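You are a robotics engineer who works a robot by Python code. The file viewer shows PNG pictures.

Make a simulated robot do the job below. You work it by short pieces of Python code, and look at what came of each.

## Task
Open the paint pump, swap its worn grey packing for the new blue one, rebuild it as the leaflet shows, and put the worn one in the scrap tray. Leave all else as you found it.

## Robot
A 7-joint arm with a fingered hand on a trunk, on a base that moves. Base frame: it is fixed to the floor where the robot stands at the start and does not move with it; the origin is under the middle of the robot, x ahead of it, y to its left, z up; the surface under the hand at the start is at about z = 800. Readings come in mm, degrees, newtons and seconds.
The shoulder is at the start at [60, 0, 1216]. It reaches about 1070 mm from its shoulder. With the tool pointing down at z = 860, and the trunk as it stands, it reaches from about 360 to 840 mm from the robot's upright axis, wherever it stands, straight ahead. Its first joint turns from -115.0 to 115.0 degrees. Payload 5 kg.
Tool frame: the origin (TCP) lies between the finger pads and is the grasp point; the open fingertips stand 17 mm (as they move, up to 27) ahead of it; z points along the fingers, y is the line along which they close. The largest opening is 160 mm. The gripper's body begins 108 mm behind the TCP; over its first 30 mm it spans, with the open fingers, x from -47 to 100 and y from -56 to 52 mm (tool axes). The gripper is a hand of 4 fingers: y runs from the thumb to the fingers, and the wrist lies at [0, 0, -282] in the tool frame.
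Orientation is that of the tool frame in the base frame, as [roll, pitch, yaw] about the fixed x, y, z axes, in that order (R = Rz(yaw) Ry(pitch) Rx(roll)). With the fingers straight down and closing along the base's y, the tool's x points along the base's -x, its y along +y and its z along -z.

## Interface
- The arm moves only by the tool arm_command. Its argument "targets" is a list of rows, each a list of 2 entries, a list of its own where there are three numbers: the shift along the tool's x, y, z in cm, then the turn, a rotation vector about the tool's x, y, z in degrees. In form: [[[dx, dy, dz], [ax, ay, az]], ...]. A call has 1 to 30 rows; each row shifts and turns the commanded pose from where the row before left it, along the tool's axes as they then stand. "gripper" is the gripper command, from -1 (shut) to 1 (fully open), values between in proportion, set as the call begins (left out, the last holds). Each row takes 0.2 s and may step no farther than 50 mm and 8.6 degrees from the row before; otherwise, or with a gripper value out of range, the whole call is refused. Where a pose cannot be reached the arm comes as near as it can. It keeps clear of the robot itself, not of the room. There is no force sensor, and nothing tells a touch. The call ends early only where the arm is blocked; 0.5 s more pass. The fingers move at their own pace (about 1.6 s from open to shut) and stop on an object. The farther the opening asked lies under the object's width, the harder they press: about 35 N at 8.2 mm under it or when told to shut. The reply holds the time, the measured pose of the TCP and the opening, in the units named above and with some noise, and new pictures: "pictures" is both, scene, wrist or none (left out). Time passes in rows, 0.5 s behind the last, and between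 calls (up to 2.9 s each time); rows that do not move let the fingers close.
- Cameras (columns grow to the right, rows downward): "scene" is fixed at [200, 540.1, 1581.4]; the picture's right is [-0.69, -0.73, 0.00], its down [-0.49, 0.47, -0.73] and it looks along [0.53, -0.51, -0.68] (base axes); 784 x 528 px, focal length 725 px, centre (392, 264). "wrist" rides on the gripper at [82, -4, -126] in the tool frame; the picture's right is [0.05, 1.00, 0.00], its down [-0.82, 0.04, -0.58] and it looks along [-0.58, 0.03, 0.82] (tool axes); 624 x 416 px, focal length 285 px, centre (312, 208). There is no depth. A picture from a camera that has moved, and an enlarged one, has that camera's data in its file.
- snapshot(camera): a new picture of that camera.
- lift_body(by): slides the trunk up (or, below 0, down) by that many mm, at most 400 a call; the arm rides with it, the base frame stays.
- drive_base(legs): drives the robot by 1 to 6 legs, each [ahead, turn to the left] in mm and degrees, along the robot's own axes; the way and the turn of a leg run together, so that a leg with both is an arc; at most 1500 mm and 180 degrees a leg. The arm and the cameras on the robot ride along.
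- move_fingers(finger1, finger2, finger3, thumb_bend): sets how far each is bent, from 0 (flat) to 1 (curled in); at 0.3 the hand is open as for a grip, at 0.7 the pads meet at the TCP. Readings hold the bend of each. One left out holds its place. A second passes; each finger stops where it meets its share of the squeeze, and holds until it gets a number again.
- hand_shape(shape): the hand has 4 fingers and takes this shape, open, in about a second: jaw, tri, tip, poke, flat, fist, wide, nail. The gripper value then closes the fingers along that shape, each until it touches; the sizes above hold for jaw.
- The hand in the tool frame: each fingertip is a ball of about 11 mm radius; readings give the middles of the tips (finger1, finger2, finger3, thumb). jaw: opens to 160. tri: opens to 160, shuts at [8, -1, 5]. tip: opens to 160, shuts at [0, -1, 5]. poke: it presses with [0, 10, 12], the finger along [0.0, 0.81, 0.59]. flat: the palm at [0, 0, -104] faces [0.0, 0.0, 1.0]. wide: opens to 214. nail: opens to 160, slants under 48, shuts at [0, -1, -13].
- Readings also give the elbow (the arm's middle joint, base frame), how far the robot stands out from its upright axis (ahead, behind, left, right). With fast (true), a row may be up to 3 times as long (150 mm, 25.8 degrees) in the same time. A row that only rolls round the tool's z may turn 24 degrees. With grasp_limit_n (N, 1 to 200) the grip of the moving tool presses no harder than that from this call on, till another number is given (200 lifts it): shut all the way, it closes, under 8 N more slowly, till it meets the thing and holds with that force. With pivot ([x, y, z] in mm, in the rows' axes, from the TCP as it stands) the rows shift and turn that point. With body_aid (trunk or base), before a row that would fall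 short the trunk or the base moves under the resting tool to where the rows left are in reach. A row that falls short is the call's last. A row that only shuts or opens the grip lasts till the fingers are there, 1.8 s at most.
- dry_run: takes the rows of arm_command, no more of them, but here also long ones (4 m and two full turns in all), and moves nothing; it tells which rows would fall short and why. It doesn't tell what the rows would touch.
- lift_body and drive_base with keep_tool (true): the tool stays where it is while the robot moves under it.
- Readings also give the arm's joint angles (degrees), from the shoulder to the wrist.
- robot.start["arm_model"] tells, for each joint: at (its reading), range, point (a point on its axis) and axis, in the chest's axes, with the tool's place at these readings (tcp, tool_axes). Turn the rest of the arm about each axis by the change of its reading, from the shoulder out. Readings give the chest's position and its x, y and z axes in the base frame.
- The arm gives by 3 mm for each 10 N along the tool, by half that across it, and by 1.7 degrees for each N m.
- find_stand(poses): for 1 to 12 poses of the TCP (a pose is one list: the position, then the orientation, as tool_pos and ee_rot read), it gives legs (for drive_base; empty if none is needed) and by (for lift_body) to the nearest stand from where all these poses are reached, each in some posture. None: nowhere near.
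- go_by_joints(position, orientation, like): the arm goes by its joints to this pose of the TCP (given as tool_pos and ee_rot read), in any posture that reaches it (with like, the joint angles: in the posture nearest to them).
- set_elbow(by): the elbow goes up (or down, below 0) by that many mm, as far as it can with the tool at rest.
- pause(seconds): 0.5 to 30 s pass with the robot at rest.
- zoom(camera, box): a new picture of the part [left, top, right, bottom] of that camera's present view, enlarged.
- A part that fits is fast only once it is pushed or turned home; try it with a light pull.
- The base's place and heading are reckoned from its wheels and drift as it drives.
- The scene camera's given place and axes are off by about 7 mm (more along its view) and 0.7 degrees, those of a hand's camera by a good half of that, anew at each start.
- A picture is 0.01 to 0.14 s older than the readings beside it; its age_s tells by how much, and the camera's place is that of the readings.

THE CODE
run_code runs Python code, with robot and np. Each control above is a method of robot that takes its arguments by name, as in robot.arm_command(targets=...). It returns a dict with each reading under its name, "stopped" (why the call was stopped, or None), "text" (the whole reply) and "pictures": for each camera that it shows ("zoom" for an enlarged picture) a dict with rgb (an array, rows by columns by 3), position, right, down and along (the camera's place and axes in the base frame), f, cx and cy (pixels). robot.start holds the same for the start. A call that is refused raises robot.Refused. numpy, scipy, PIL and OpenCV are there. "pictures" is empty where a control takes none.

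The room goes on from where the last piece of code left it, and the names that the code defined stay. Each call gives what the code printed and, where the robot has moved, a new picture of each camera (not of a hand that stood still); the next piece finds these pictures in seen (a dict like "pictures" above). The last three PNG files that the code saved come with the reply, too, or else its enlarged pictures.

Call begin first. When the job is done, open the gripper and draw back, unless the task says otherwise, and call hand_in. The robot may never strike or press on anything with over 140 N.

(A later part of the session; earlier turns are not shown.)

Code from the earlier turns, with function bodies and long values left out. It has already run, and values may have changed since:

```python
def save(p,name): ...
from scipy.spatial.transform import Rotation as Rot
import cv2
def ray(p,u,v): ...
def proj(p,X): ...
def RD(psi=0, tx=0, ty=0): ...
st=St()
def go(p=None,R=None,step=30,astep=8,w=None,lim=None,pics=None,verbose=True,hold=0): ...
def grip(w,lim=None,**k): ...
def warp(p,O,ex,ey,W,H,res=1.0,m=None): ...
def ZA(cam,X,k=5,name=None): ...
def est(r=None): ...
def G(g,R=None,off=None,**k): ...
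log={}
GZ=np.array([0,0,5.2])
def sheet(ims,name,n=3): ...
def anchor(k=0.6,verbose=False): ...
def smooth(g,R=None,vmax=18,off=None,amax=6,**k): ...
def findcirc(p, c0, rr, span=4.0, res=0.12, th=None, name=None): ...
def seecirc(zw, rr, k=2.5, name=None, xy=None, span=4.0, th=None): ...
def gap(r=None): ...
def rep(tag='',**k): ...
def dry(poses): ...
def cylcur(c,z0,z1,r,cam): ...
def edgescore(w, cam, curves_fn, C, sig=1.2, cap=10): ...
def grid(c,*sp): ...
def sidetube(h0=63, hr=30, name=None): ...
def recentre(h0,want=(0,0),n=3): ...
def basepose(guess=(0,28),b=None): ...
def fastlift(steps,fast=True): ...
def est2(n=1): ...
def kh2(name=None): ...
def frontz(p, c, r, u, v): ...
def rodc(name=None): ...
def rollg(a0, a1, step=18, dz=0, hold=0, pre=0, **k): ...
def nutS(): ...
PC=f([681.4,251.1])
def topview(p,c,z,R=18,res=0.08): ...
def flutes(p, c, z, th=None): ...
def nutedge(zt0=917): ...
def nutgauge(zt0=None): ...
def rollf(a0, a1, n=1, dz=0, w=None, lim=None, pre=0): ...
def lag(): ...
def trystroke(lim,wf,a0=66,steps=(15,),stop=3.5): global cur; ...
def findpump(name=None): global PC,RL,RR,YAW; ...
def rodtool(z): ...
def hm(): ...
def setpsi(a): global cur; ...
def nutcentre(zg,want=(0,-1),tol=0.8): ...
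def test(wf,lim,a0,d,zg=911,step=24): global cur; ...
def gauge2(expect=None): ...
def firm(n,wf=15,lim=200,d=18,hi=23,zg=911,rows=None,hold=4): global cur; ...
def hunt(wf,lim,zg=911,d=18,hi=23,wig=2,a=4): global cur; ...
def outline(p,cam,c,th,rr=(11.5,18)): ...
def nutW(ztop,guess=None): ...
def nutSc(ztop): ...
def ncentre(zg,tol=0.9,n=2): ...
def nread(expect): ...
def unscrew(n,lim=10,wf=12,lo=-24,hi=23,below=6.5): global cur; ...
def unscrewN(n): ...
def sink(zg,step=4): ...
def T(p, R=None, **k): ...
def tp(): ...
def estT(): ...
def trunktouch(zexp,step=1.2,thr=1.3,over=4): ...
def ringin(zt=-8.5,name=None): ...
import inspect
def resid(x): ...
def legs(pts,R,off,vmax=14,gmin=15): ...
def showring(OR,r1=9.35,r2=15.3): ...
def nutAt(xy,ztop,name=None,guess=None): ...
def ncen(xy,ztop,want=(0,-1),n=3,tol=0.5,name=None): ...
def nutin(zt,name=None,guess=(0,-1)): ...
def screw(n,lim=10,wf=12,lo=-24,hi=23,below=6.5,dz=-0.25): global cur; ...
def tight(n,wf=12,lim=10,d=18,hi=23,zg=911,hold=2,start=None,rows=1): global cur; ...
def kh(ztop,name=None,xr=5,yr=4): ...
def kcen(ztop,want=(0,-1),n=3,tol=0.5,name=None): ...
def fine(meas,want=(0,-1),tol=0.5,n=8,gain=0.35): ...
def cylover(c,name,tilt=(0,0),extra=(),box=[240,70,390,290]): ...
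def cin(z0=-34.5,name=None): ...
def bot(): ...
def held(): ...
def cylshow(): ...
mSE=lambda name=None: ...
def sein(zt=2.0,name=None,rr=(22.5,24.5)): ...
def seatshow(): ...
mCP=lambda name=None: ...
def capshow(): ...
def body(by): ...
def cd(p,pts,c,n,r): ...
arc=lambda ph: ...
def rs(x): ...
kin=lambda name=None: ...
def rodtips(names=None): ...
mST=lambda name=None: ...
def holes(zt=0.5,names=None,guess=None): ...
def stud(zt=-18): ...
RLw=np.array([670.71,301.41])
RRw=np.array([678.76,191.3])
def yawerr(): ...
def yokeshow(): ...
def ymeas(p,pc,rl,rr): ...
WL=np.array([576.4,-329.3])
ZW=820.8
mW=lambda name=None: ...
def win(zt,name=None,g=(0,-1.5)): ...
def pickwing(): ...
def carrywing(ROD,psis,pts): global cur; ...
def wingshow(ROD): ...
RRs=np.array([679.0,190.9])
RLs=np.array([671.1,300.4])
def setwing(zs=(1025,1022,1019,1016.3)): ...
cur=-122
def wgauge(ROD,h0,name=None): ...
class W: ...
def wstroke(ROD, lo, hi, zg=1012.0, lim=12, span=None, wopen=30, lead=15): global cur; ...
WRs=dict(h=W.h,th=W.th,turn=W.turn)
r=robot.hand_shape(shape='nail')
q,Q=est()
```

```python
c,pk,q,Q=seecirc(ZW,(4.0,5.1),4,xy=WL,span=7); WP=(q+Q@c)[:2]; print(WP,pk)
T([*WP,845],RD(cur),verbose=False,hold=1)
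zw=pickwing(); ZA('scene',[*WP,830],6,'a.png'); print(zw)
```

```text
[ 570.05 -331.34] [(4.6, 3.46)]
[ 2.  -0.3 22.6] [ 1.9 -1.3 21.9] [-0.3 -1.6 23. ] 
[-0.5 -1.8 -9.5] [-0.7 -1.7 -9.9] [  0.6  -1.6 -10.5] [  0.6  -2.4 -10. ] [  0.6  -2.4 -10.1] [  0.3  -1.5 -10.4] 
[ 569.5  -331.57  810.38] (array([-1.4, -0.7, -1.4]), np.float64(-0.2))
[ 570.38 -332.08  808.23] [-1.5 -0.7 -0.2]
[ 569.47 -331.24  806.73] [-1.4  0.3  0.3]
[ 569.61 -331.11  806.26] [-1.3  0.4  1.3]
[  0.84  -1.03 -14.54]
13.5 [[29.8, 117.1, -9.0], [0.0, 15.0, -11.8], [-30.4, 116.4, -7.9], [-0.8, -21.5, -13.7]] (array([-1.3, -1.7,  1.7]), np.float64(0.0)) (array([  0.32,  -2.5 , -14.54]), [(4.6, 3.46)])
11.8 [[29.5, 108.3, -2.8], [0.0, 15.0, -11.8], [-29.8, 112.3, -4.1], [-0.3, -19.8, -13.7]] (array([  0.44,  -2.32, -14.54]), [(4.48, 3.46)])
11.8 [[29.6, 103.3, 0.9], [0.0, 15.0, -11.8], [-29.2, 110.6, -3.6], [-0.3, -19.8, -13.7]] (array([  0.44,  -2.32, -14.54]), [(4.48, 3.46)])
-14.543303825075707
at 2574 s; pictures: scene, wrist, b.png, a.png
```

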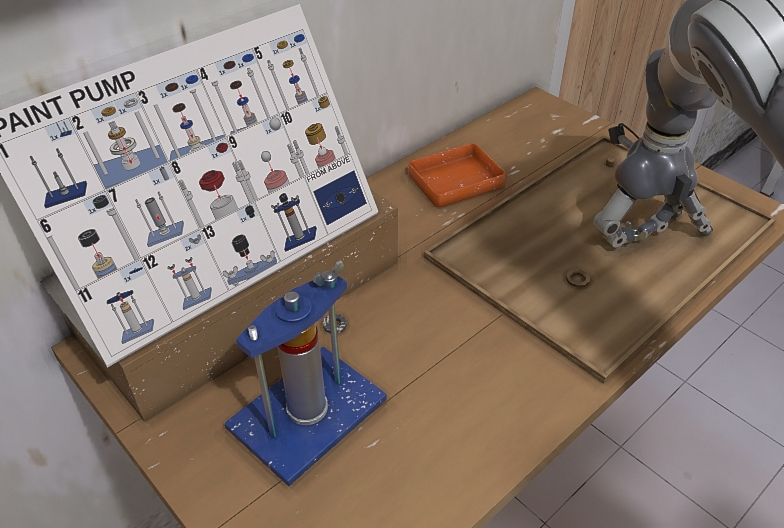

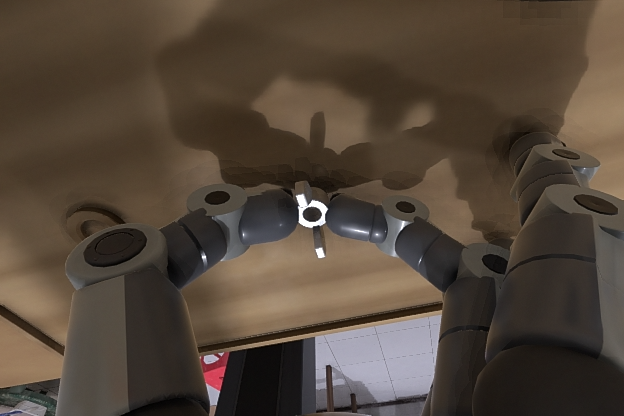

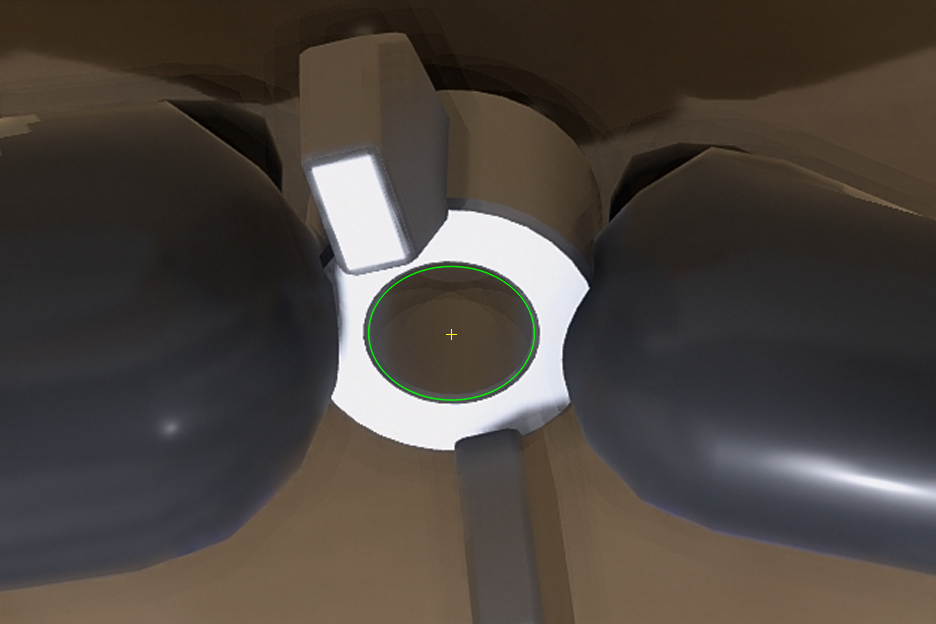

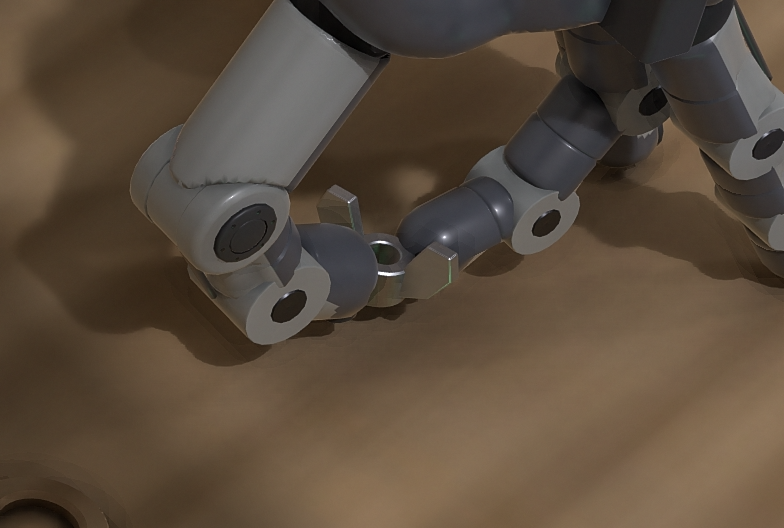

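```python
OW=np.array([0.44,-2.32,-14.5])
body(45)
print(carrywing(RLw,[-140,-75,-62],[[590,-180,885],[600,20,900],[590,40,980]])); wingshow(RLw);
```

```text
[ 590 -180  885] 11.8 [  0.44  -2.26 -14.5 ]
[600  20 900] 11.8 [  0.8   -2.32 -14.5 ]
[590  40 980] 11.8 [  0.8   -2.32 -14.5 ]
[ 591.45   39.91 1058.88] [-848.0, 142.0]
12.0 [  0.44  -1.84 -14.5 ]
True
hub top [ 670.41  300.95 1036.21] 12.2 (array([ 0.7, -0.2,  1.4]), np.float64(-0.0)) [  0.56  -2.38 -14.5 ]
at 2595 s; pictures: scene, wrist, b.png, a.png
```

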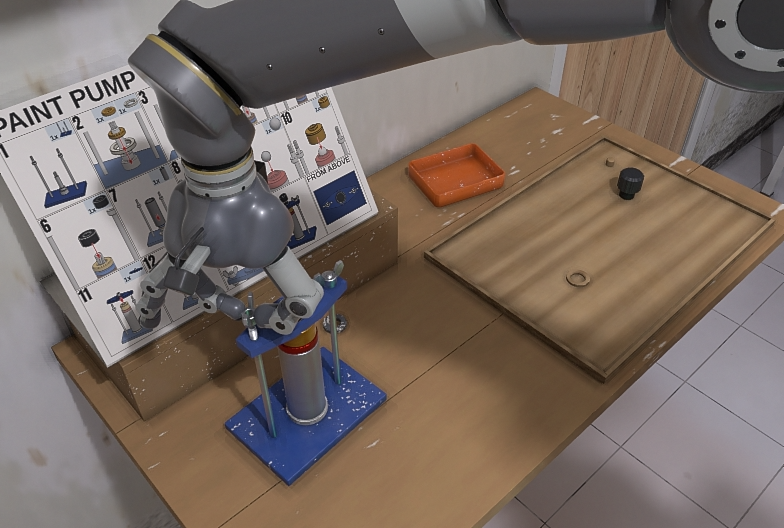

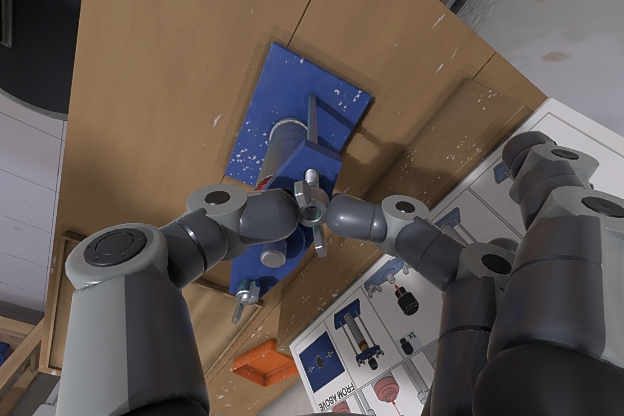

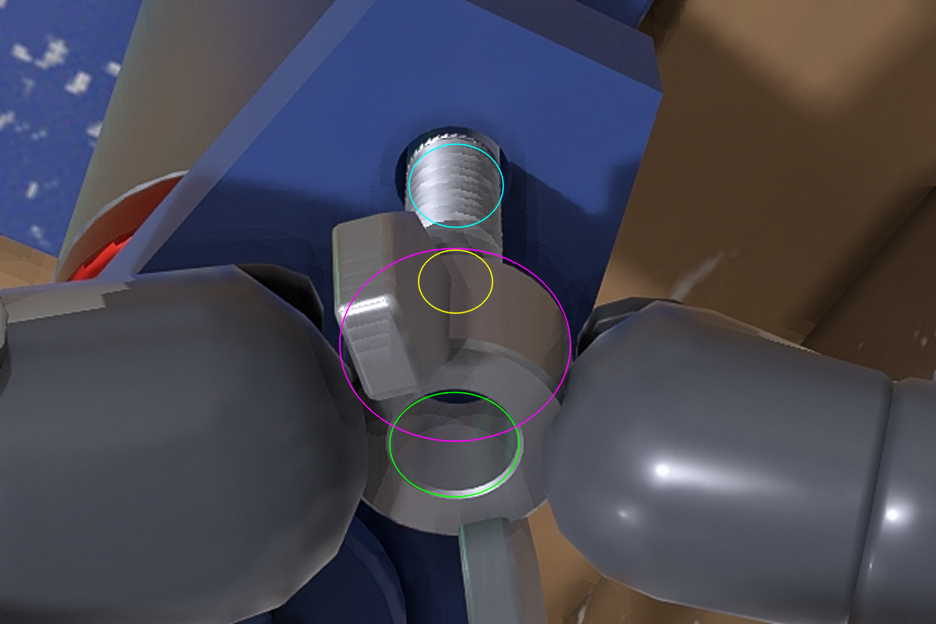

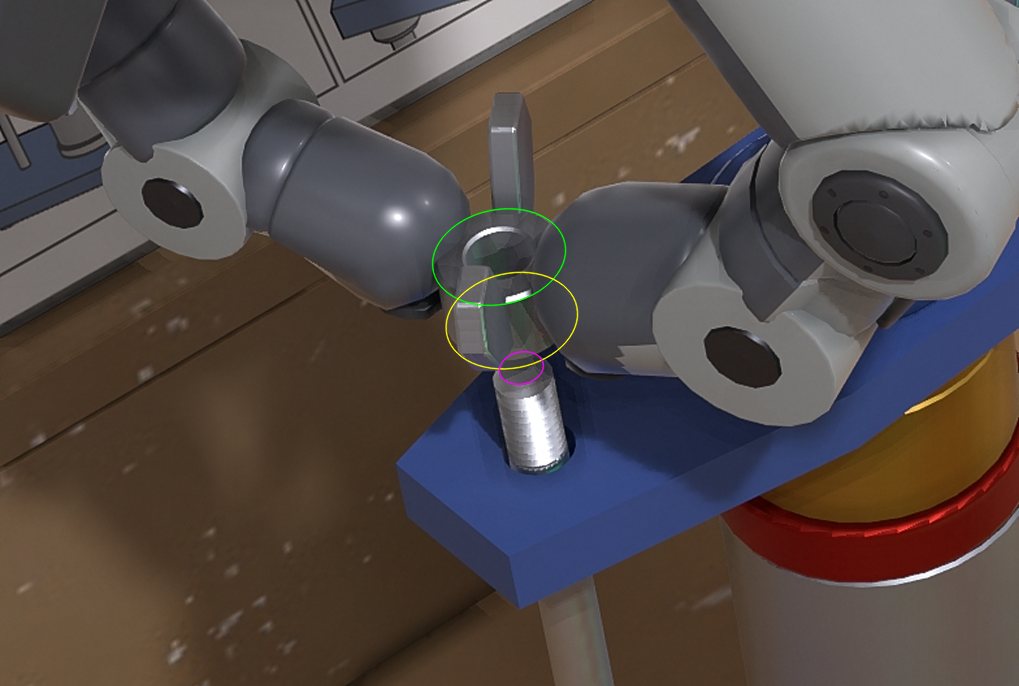

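```python
OW=np.array([0.56,-2.38,-14.5]); go(st.p+st.R@np.array([0.3,-0.2,0]),verbose=False); setwing((1029,1025,1022,1019,1016.3))
```

```text
[ 670.3  302.  1028.5] [  0.56  -2.38 -14.5 ] 12.2 [ 1.   0.8 -0.2]
[ 669.8  302.  1026.4] [  0.56  -2.38 -14.5 ] 12.2 [-0.9  0.9  1.3]
[ 670.4  301.7 1020.9] [  0.86  -2.44 -14.5 ] 12.2 [-0.1 -0.8  0.2]
[ 671.   301.7 1019.1] [  0.92  -2.5  -14.5 ] 12.2 [1.4 0.9 0.1]
[ 669.8  301.9 1016.8] [  0.8   -2.68 -14.5 ] 12.7 [-0.1  0.4  1.1]
at 2599 s; pictures: scene, wrist, a.png, b.png
```

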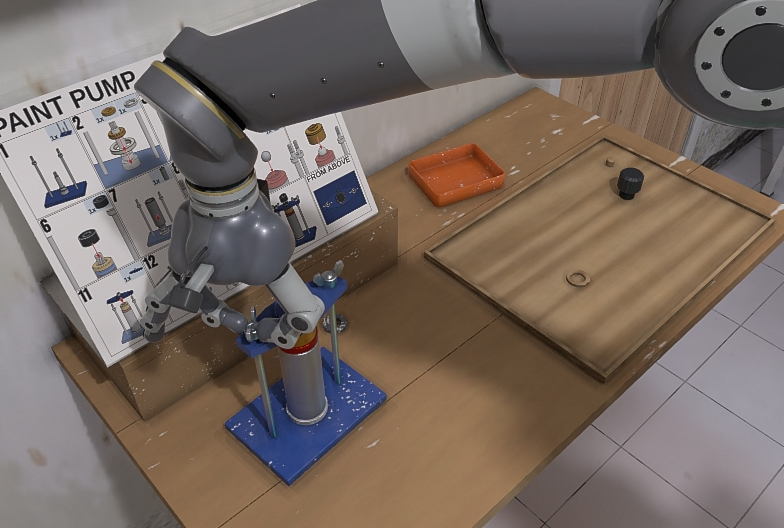

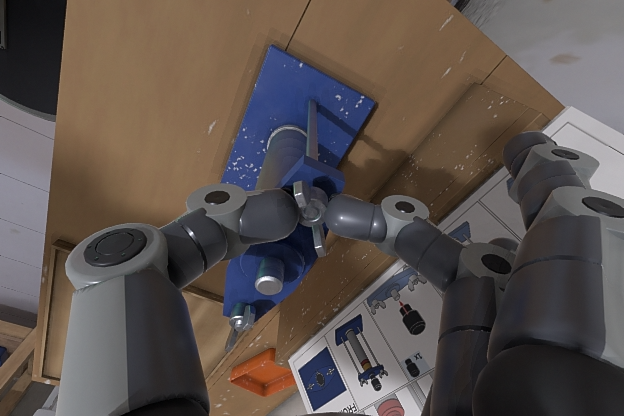

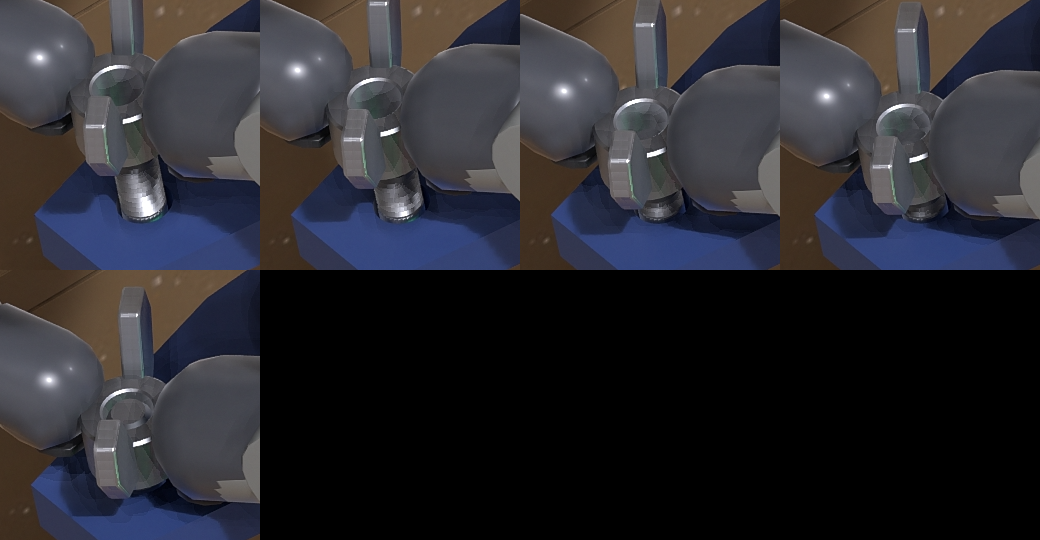

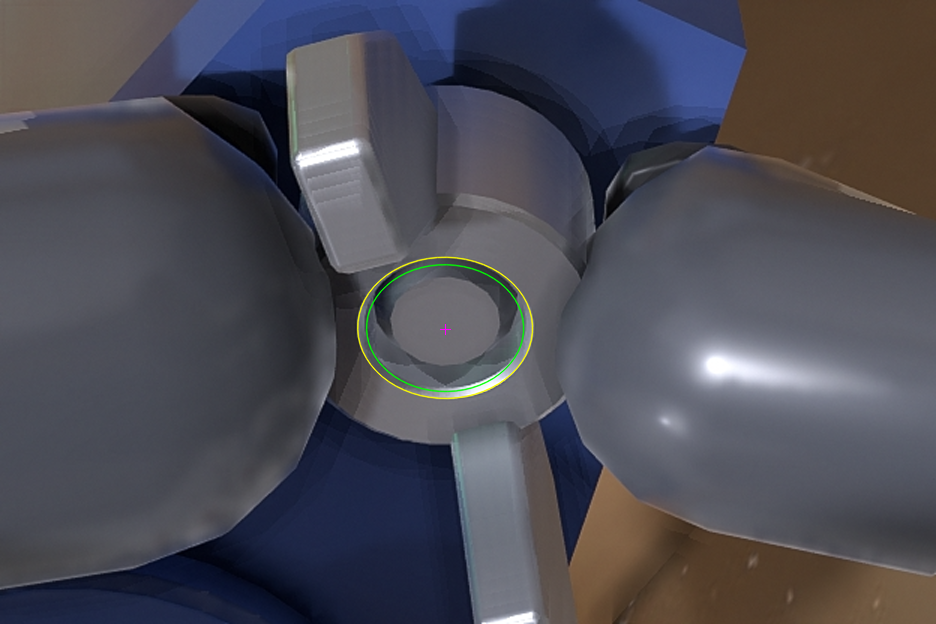

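```python
OW=win(OW[2])[0]; g=st.p+st.R@OW; cur=-112
smooth(g+[0,0,-0.9],RD(cur),off=OW,amax=8,verbose=False); print(gap(),lag(),win(OW[2]))
grip(30,hold=2,verbose=False); body(45)
r=robot.hand_shape(shape='tip'); st.r=r; grip(30,verbose=False)
g_=wgauge(RLw,1014.5); print({k:np.round(v,2) for k,v in g_.items() if k!='im'})
W.h=g_['h']; W.th=g_['th']; W.turn=0; W.ims=[g_['im']]
if g_['q']>1.4 and g_['h']<1016: print(wstroke(RLw,-118,72))
sheet(W.ims,'a.png',2)
```

```text
9.9 (array([-0.5, -0.5, -0.3]), np.float64(-0.2)) (array([  1.22,  -2.86, -14.5 ]), [(4.48, 3.19)])
{'th': np.float64(93.96), 'h': np.float64(1014.3), 'q': np.float64(2.17), 'c': array([ 1.26, -3.85, 30.9 ]), 'xy': array([670.47, 302.41])}
[-1.9  2.9 32.4] [-1.2 -0.  31.9] [-0.2 -1.  31. ] 
psi 72>-118 off -22 z 1013.2>1012.0 gap 11.0 9.5 lag [ 0.8 -1.1 -0.1] [ 1.9  0.3 -0.2] -0.1 | turned 187 of 190 total 187 th 87 h 1013.50 q 2.6 [669.9 301.8]
(np.True_, np.float64(186.87270691522272), 190)
at 2620 s; pictures: scene, wrist, a.png
```

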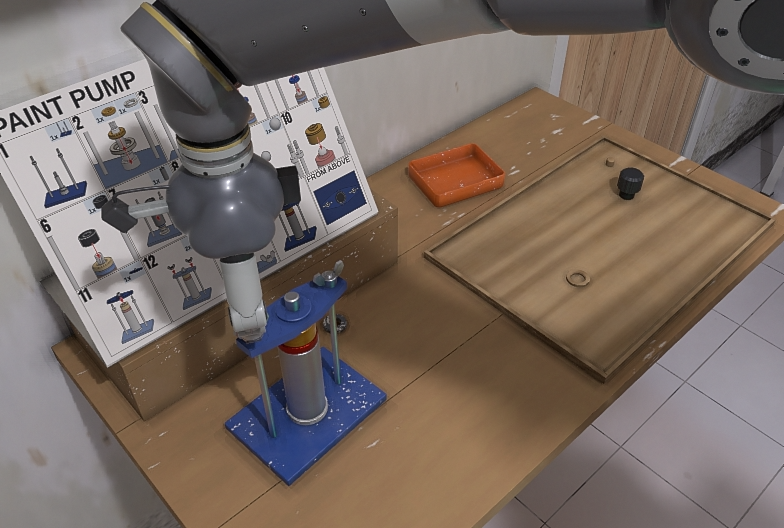

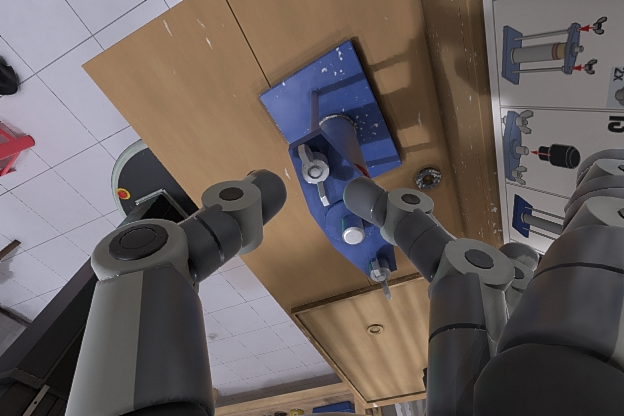

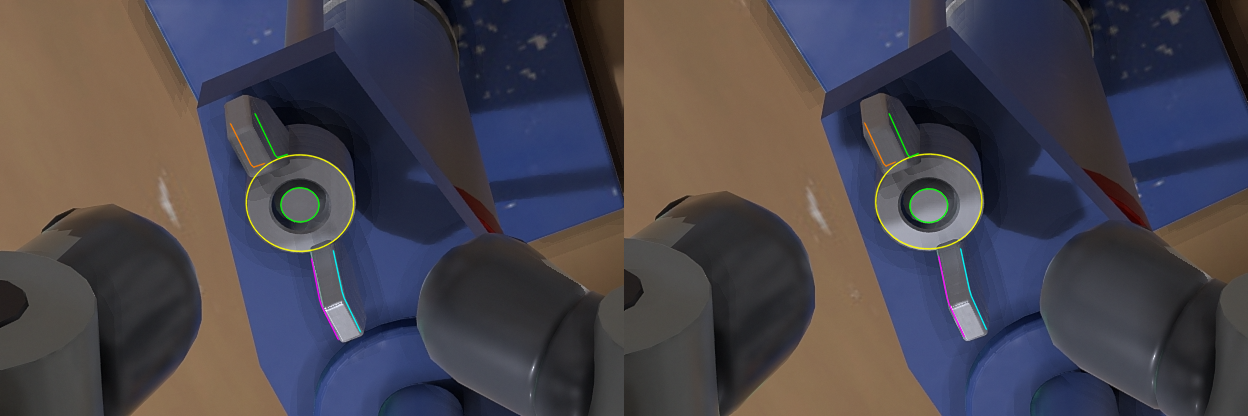

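```python
W.ims=[]
for i in range(6):
    ok,d,e=wstroke(RLw,-108,72,zg=1011.6)
    if not ok or d<e-40: break
sheet([cv2.resize(a,None,fx=.5,fy=.5,interpolation=cv2.INTER_AREA) for a in W.ims],'a.png',3)
```

```text
[-0.9 -0.9 31. ] [-0.6 -1.  30.9] 
psi 72>-108 off -15 z 1012.8>1010.8 gap 10.6 10.6 lag [1.4 0.3 1.1] [-0.2 -2.5 -0.9] -0.3 | turned 173 of 180 total 360 th 94 h 1013.00 q 2.3 [669.7 301.3]
[-0.2 -0.7 29.6] 
psi 72>-108 off -22 z 1012.9>1012.4 gap 10.4 10.4 lag [1.  1.  0.4] [ 0.6 -0.2  0.7] -0.5 | turned 178 of 180 total 538 th 96 h 1012.30 q 2.4 [669.4 301.9]
[-0.5  0.3 32. ] 
psi 72>-108 off -24 z 1012.5>1011.3 gap 10.1 9.3 lag [-0.6 -0.1  1.3] [ 0.2 -0.   1.5] -0.5 | turned 179 of 180 total 717 th 97 h 1011.75 q 1.9 [669.9 301. ]
[-0.4  0.3 28.3] [-0.5  0.2 28.1] 
psi 72>-108 off -25 z 1012.0>1012.2 gap 9.5 9.5 lag [ 0.1 -0.5 -0.1] [0.7 0.3 0.2] -0.5 | turned 180 of 180 total 897 th 97 h 1011.10 q 1.9 [669.6 301. ]
[ 0.3  0.6 31.9] [-0.5  0.1 31.5] 
psi 72>-108 off -25 z 1010.8>1010.4 gap 9.9 9.9 lag [ 2.1 -0.4 -0.9] [ 1.9 -0.1 -0.8] -0.6 | turned 178 of 180 total 1075 th 99 h 1010.55 q 2.2 [670.4 302.3]
[ 0.   0.2 30.2] 
psi 72>-108 off -27 z 1011.9>1011.9 gap 10.0 8.5 lag [ 1.  -0.5  0.9] [0.1 0.1 0.1] -0.9 | turned 180 of 180 total 1255 th 99 h 1010.00 q 2.3 [670.6 301.8]
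at 2679 s; pictures: scene, wrist, a.png
```

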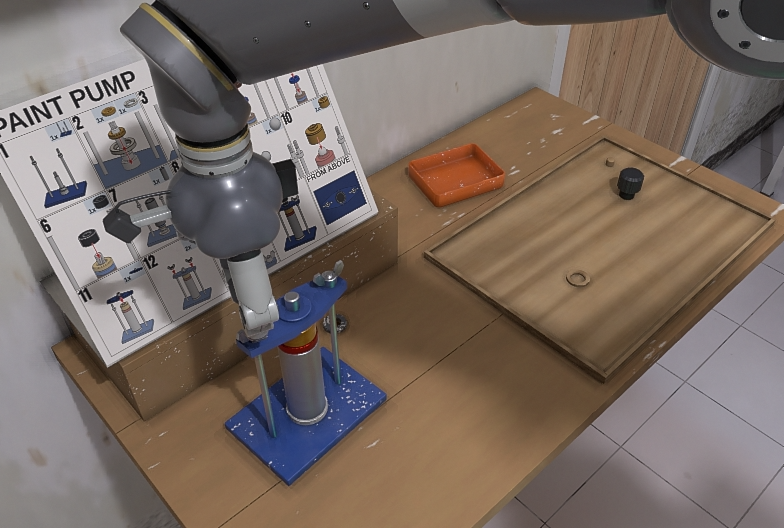

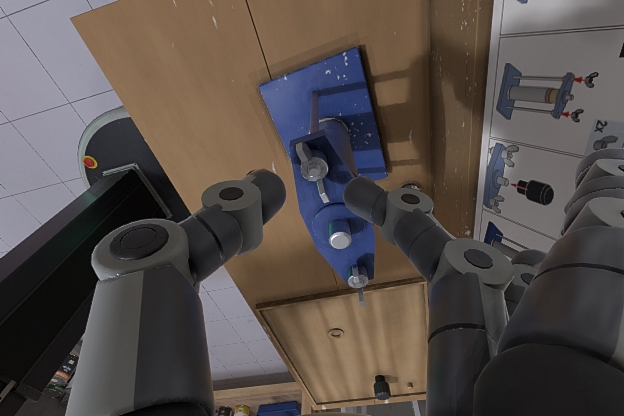

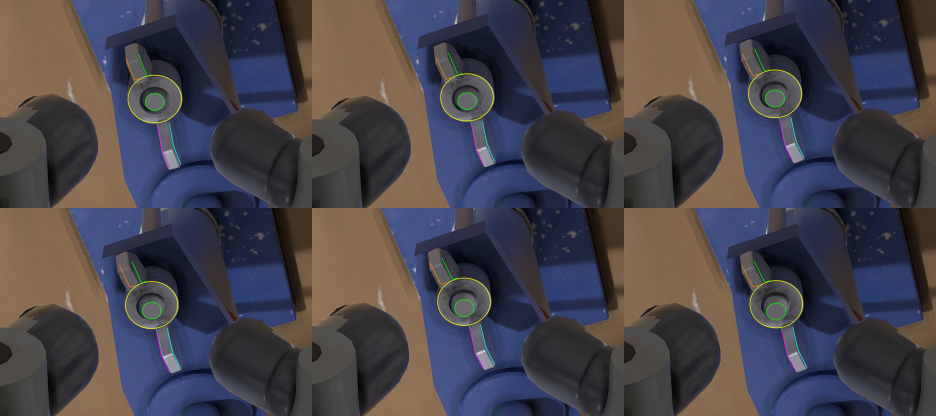

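```python
def yawlag():
    q,Q=est(); return Rot.from_matrix(Q@st.R.T).as_rotvec(degrees=True)[2]
def wtight(ROD,lo,hi,zg=1011.4,lim=15,step=15,thr=1.4,lead=-15,span=None,first=0):
    global cur
    mid=(W.th-hi+90)%180-90+hi; a0=min(hi,mid+lead)
    if a0<mid-36: a0=min(hi,mid-180+30)
    if span is not None: lo=max(lo,a0-span)
    setpsi(a0); anchor(0.4)
    c=fine(lambda:seecirc(1014.5,(2.6,3.2),5,xy=ROD,span=3.6)[0],want=(0,-0.5),tol=0.8,n=4,gain=0.5)
    body(-(est2()[2]-zg)); z=est2()[2]; y0=yawlag()
    grip(0,lim=lim,hold=1,verbose=False); out=[(round(cur),gap())]
    if first: rollf(cur,cur-first,n=int(np.ceil(first/20))); cur-=first
    while cur>lo+1:
        d=min(step,cur-lo); rollf(cur,cur-d,n=1); cur-=d; y=yawlag()-y0; l=lag()[0]; out.append((round(cur),round(y,1),gap(),l.tolist()))
        if y>thr or l[2]>3.5 or np.abs(l[:2]).max()>4: break
    for o in out: print('   ',o)
    setpsi(cur+4); grip(30,verbose=False); body(28)
    g=wgauge(ROD,W.h-0.3); exp=a0-cur+4; d=(W.th-g['th']-(exp-170))%180+(exp-170); W.turn+=d; W.th=g['th']; W.h=g['h']; W.ims.append(g['im'])
    print('psi %.0f>%.0f off %.0f z %.1f'%(a0,cur-4,a0-mid,z),'| turned %.0f of %.0f total %.0f th %.0f h %.2f q %.1f'%(d,exp,W.turn,W.th,W.h,g['q']),g['xy'].round(1))
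    return d,exp
W.ims=[]; wtight(RLw,-112,72,first=60); findpump(); sheet(W.ims,'a.png',1)
```

```text
[-0.4  0.5 30.6] [ 1.  -0.3 29.4] [ 0.2 -0.9 29.1] 
    (72, 7.4)
    (-3, np.float64(-0.1), -0.4, [0.3, 1.2, 3.5])
    (-18, np.float64(-0.2), -2.4, [1.4, 2.0, 3.9])
psi 72>-18 off -27 z 1012.8 | turned 88 of 90 total 1343 th 11 h 1010.60 q 3.0 [670.8 301.6]
pump: n 5 res 0.45 turn 3.46 PC [674.37 246.82]
at 2690 s; pictures: scene, wrist, a.png
```

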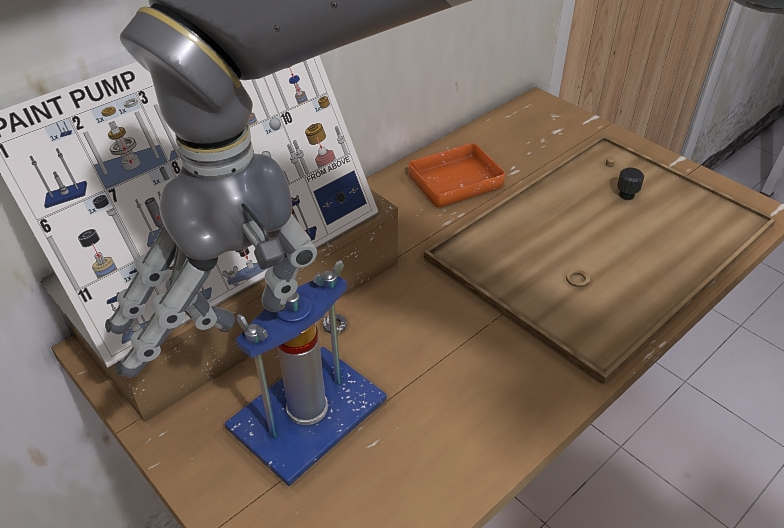

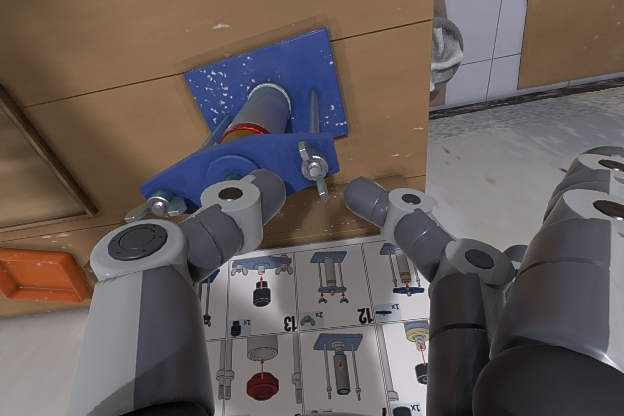

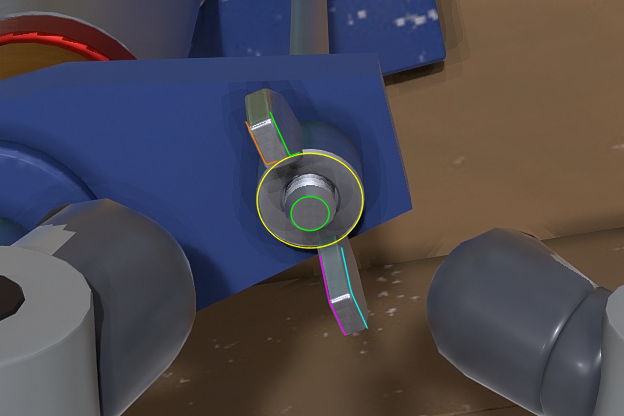

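```python
def wtight(ROD,lo,hi,zg=1011.3,lim=20,step=15,thr=1.4,lead=-15,span=None,first=0,wf=14):
    global cur
    mid=(W.th-hi+90)%180-90+hi; a0=min(hi,mid+lead)
    if a0<mid-36: a0=min(hi,mid-180+lead)
    if span is not None: lo=max(lo,a0-span)
    setpsi(a0); anchor(0.4)
    c=fine(lambda:seecirc(1014.5,(2.6,3.2),5,xy=ROD,span=3.0)[0],want=(0,-0.5),tol=0.8,n=4,gain=0.5)
    body(-(est2()[2]-zg)); z=est2()[2]
    if z>zg+1: body(-(z-zg)); z=est2()[2]
    y0=yawlag()
    grip(wf,lim=lim,hold=1,verbose=False); out=[(round(cur),gap())]
    if first: rollf(cur,cur-first,n=int(np.ceil(first/20))); cur-=first
    while cur>lo+1:
        d=min(step,cur-lo); rollf(cur,cur-d,n=1); cur-=d; y=yawlag()-y0; l=lag()[0]; out.append((round(cur),float(round(y,1)),gap(),l.tolist()))
        if y>thr or l[2]>3.5 or np.abs(l[:2]).max()>4 or gap()>wf+5: break
    for o in out: print('   ',o)
    W.pic=ZA('wrist',[*ROD,1015],4)
    setpsi(cur+4); grip(30,verbose=False); body(28)
    g=wgauge(ROD,W.h-0.3); exp=a0-cur+4; d=(W.th-g['th']-(exp-170))%180+(exp-170); W.turn+=d; W.th=g['th']; W.h=g['h']; W.ims+=[W.pic['rgb'],g['im']]
    print('psi %.0f>%.0f off %.0f z %.1f'%(a0,cur-4,(a0-mid+90)%180-90,z),'| turned %.0f of %.0f total %.0f th %.0f h %.2f q %.1f'%(d,exp,W.turn,W.th,W.h,g['q']),g['xy'].round(1))
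    return d,exp
W.h=1009.8; W.ims=[]; wtight(RLw,-118,72,first=20); findpump(); sheet(W.ims,'a.png',2)
```

```text
[-0.3 -1.5 30.6] [-0.2 -1.4 30.6] [-0.2 -1.5 30.6] [ 3.2 -0.4 31.2] 
    (-4, 11.8)
    (-39, -0.1, 13.3, [1.5, 0.8, 0.4])
    (-54, 0.3, 13.3, [1.4, 0.7, 0.2])
    (-69, -0.3, 11.5, [-0.3, 0.3, 1.1])
    (-84, 0.3, 13.2, [-0.3, 0.4, 1.3])
    (-99, 0.1, 13.2, [-0.4, 0.4, 1.4])
    (-114, 0.1, 12.5, [-0.2, 0.4, 0.6])
    (-118, 0.2, 14.3, [-0.5, 0.7, 0.8])
psi -4>-118 off -15 z 1010.2 | turned 82 of 114 total 1425 th 109 h 1009.20 q 2.1 [670.3 300.9]
pump: n 5 res 0.46 turn 3.47 PC [674.37 246.82]
at 2703 s; pictures: scene, wrist, a.png
```

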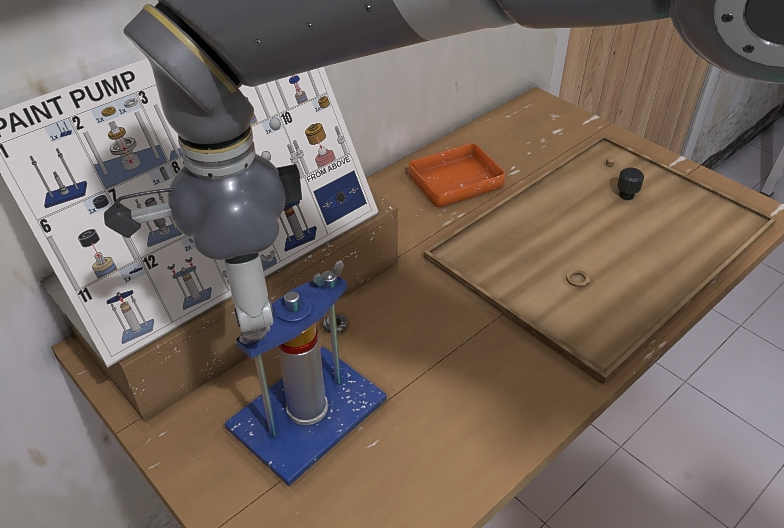

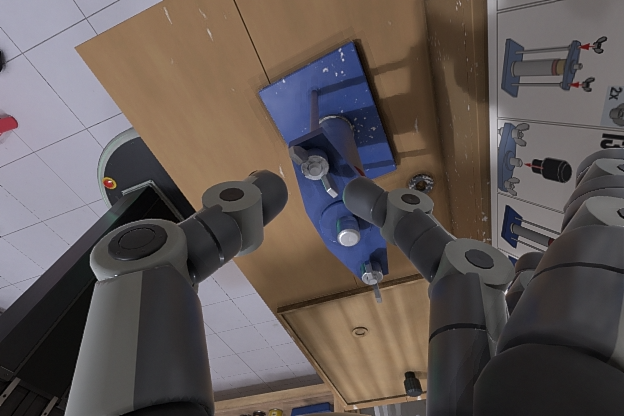

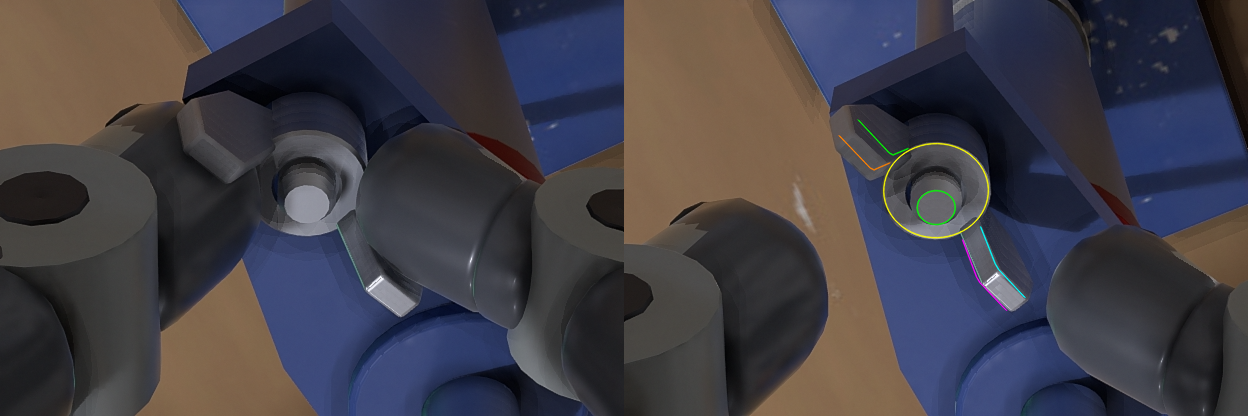

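```python
exec(inspect.getsource(wtight).replace('a0<mid-36','a0<mid-42'))
W.ims=[]; wtight(RLw,-118,72,first=0,thr=1.2); findpump(); sheet(W.ims,'a.png',2)
```

```text
[-1.8 -0.8 29.9] [ 0.  -0.7 28.7] 
    (72, 11.4)
    (57, -0.0, 13.0, [-0.2, 1.2, 0.9])
    (42, -0.1, 12.4, [-0.2, 1.2, 0.5])
    (27, 0.2, 13.3, [-0.0, 1.2, 0.8])
    (12, 0.1, 13.3, [0.1, 1.3, 0.6])
    (-3, 0.3, 14.1, [0.2, 1.1, 0.7])
    (-18, 0.6, 14.1, [0.6, 0.1, 0.1])
    (-33, 0.7, 14.1, [0.6, 0.0, 0.1])
    (-48, 0.8, 14.1, [0.5, -0.2, 0.2])
    (-63, 1.0, 14.1, [0.4, -0.2, 0.1])
    (-78, 1.0, 14.4, [0.4, -0.3, 0.2])
    (-93, 1.2, 15.9, [-1.0, 1.3, 0.5])
psi 72>-93 off -37 z 1011.5 | turned 143 of 165 total 1568 th 146 h 1009.15 q 1.8 [670.6 301.5]
pump: n 5 res 0.45 turn 3.46 PC [674.37 246.81]
at 2718 s; pictures: scene, wrist, a.png
```

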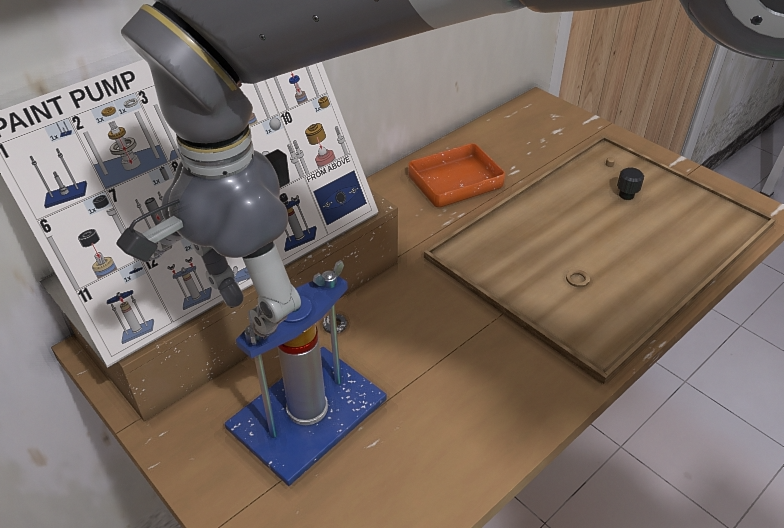

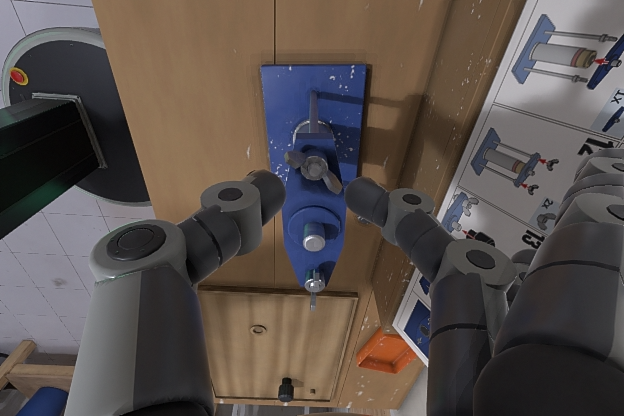

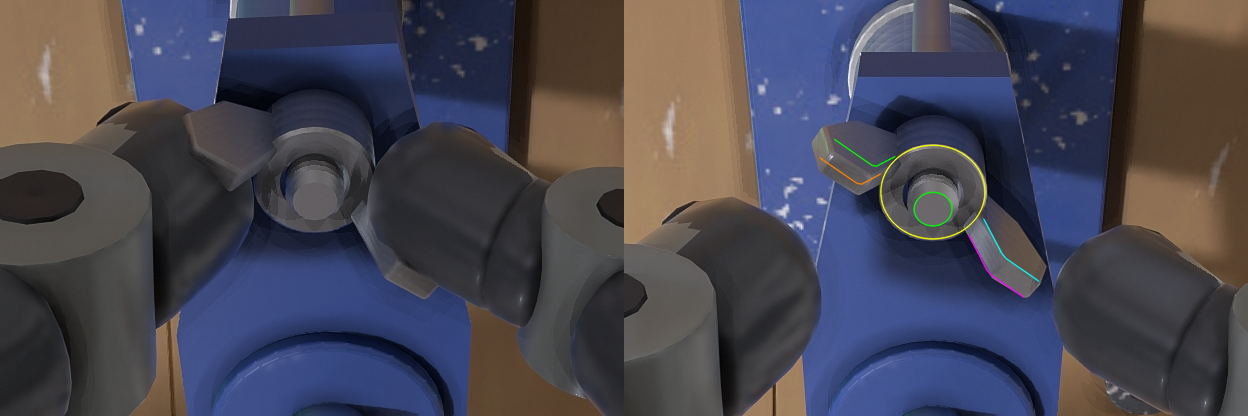

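```python
WLs=dict(h=W.h,th=W.th,turn=W.turn)
body(15); G([640,150,1060],RD(-80),verbose=False); cur=-80
def hubh(p,ROD,name=None):
    t,pk=findcirc(p,[*ROD,1014.5],(2.6,3.2),span=3,res=0.06) if False else findcirc(p,[*ROD,1014.5],(2.6,3.2),span=3)
    h,pk2=findcirc(p,[*t[:2],1010],(7.9,8.7),span=2.5,name=name)
    o,d=ray(p,*proj(p,t)); hd=d[:2]/np.linalg.norm(d[:2]); e=(h-t)[:2]
    return round(1010+(e@hd)*(-d[2])/np.linalg.norm(d[:2]),2),round(e@[-hd[1],hd[0]],2),pk,pk2
o=log['stud']; s=ZA('scene',[*PC,1012],6,'a.png')
print('orig L',hubh(o,[681,304.8])); print('now  L',hubh(s,RLs)); print('orig R',hubh(o,[682.8,195.1])); print('now  R',hubh(s,RRs))
```

```text
orig L (np.float64(1009.58), np.float64(-0.1), [(2.96, 2.37)], [(8.5, 2.66)])
now  L (np.float64(1009.43), np.float64(0.02), [(2.96, 2.45)], [(8.5, 2.74)])
orig R (np.float64(1009.5), np.float64(-0.06), [(2.96, 2.41)], [(8.26, 1.97), (8.5, 2.04)])
now  R (np.float64(1010.12), np.float64(-0.03), [(2.96, 2.2)], [(8.5, 2.53)])
at 2721 s; pictures: scene, wrist, a.png
```

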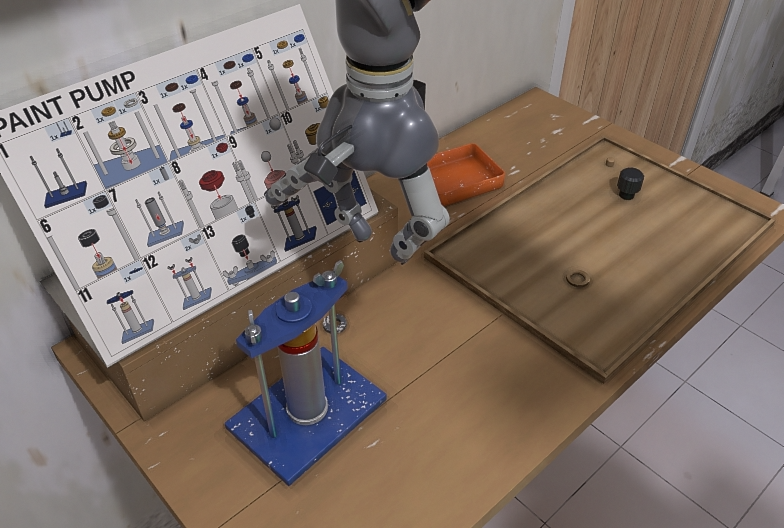

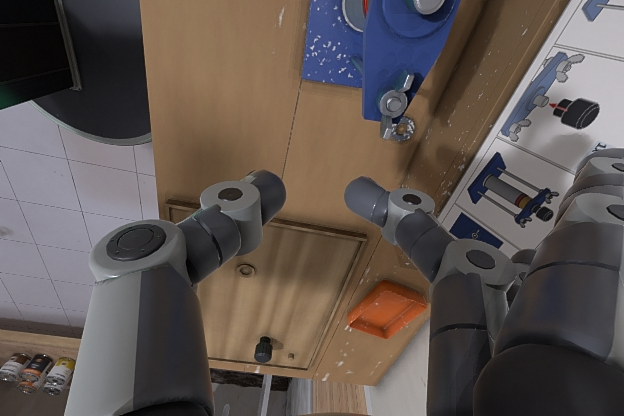

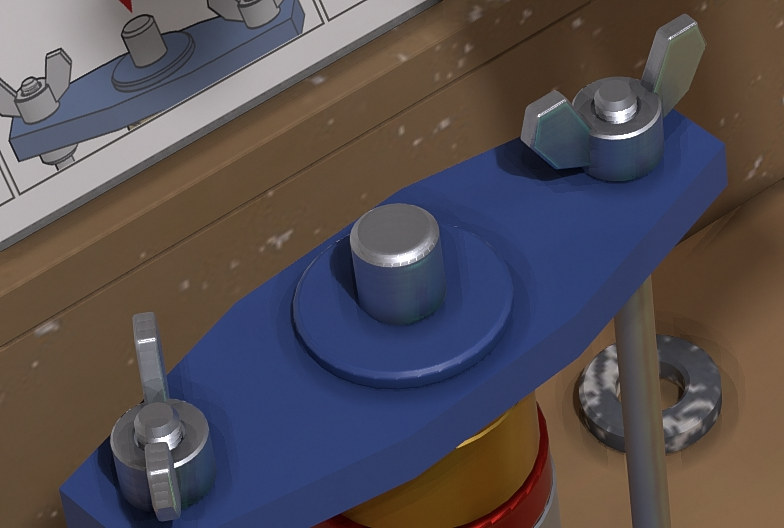

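```python
def crop(p,ROD,res=0.06,hw=17):
    t,pk=findcirc(p,[*ROD,1014.5],(2.6,3.2),span=3); o,d=ray(p,*proj(p,t)); d=d/np.linalg.norm(d); ex=np.cross(d,[0,0,1.]); ex/=np.linalg.norm(ex); ey=np.cross(d,ex)
    n=int(2*hw/res); im,mk=warp(p,t-hw*ex-(hw-9)*ey,ex,ey,n,n,res); im=im.copy()
    for k in range(0,n,int(round(2/res))): im[k,::6]=(0,255,0)
    return im
sheet([crop(o,[682.8,195.1]),crop(s,RRs),crop(o,[681,304.8]),crop(s,RLs)],'a.png',2)
```

```text
at 2721 s; pictures: a.png
```

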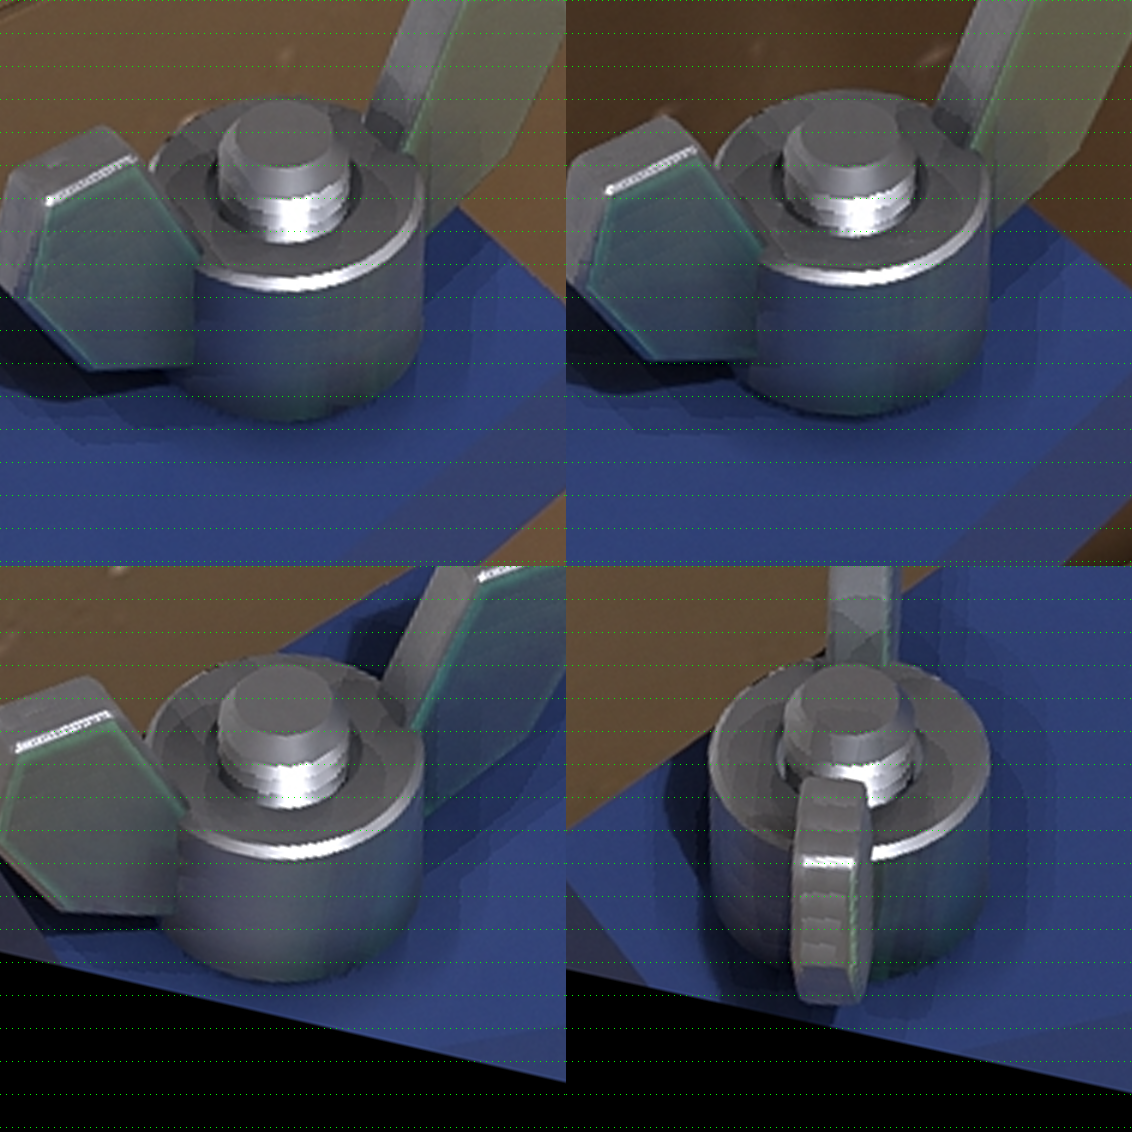

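```python
W.h,W.th,W.turn=WRs['h'],WRs['th'],WRs['turn']; W.ims=[]
G([*RRw,1055],RD(cur),off=GZ,verbose=False,hold=1); body(-(est2()[2]-1040))
g_=wgauge(RRw,W.h); print({k:np.round(v,2) for k,v in g_.items() if k!='im'})
wtight(RRw,-258,-62,first=100,thr=1.2,lead=-25); findpump(); sheet(W.ims,'a.png',2)
```

```text
{'th': np.float64(94.69), 'h': np.float64(1009.3), 'q': np.float64(2.56), 'c': array([ 4.8 ,  0.72, 31.45]), 'xy': array([676.69, 194.17])}
[ 1.7 -0.  31.2] [ 1.7 -1.1 32.2] [ 1.7 -0.3 31.2] [ 1.6 -0.3 31.3] 
    (-116, 10.7)
    (-231, -0.5, 13.9, [-1.0, -1.5, 2.9])
    (-246, -0.1, 12.7, [-1.1, -1.2, 3.2])
    (-258, 0.0, 13.8, [-0.5, -1.3, 2.9])
psi -116>-258 off -25 z 1011.2 | turned 121 of 142 total 1378 th 148 h 1009.55 q 1.9 [679.2 192.8]
pump: n 5 res 0.43 turn 3.45 PC [674.36 246.8 ]
at 2735 s; pictures: scene, wrist, a.png
```

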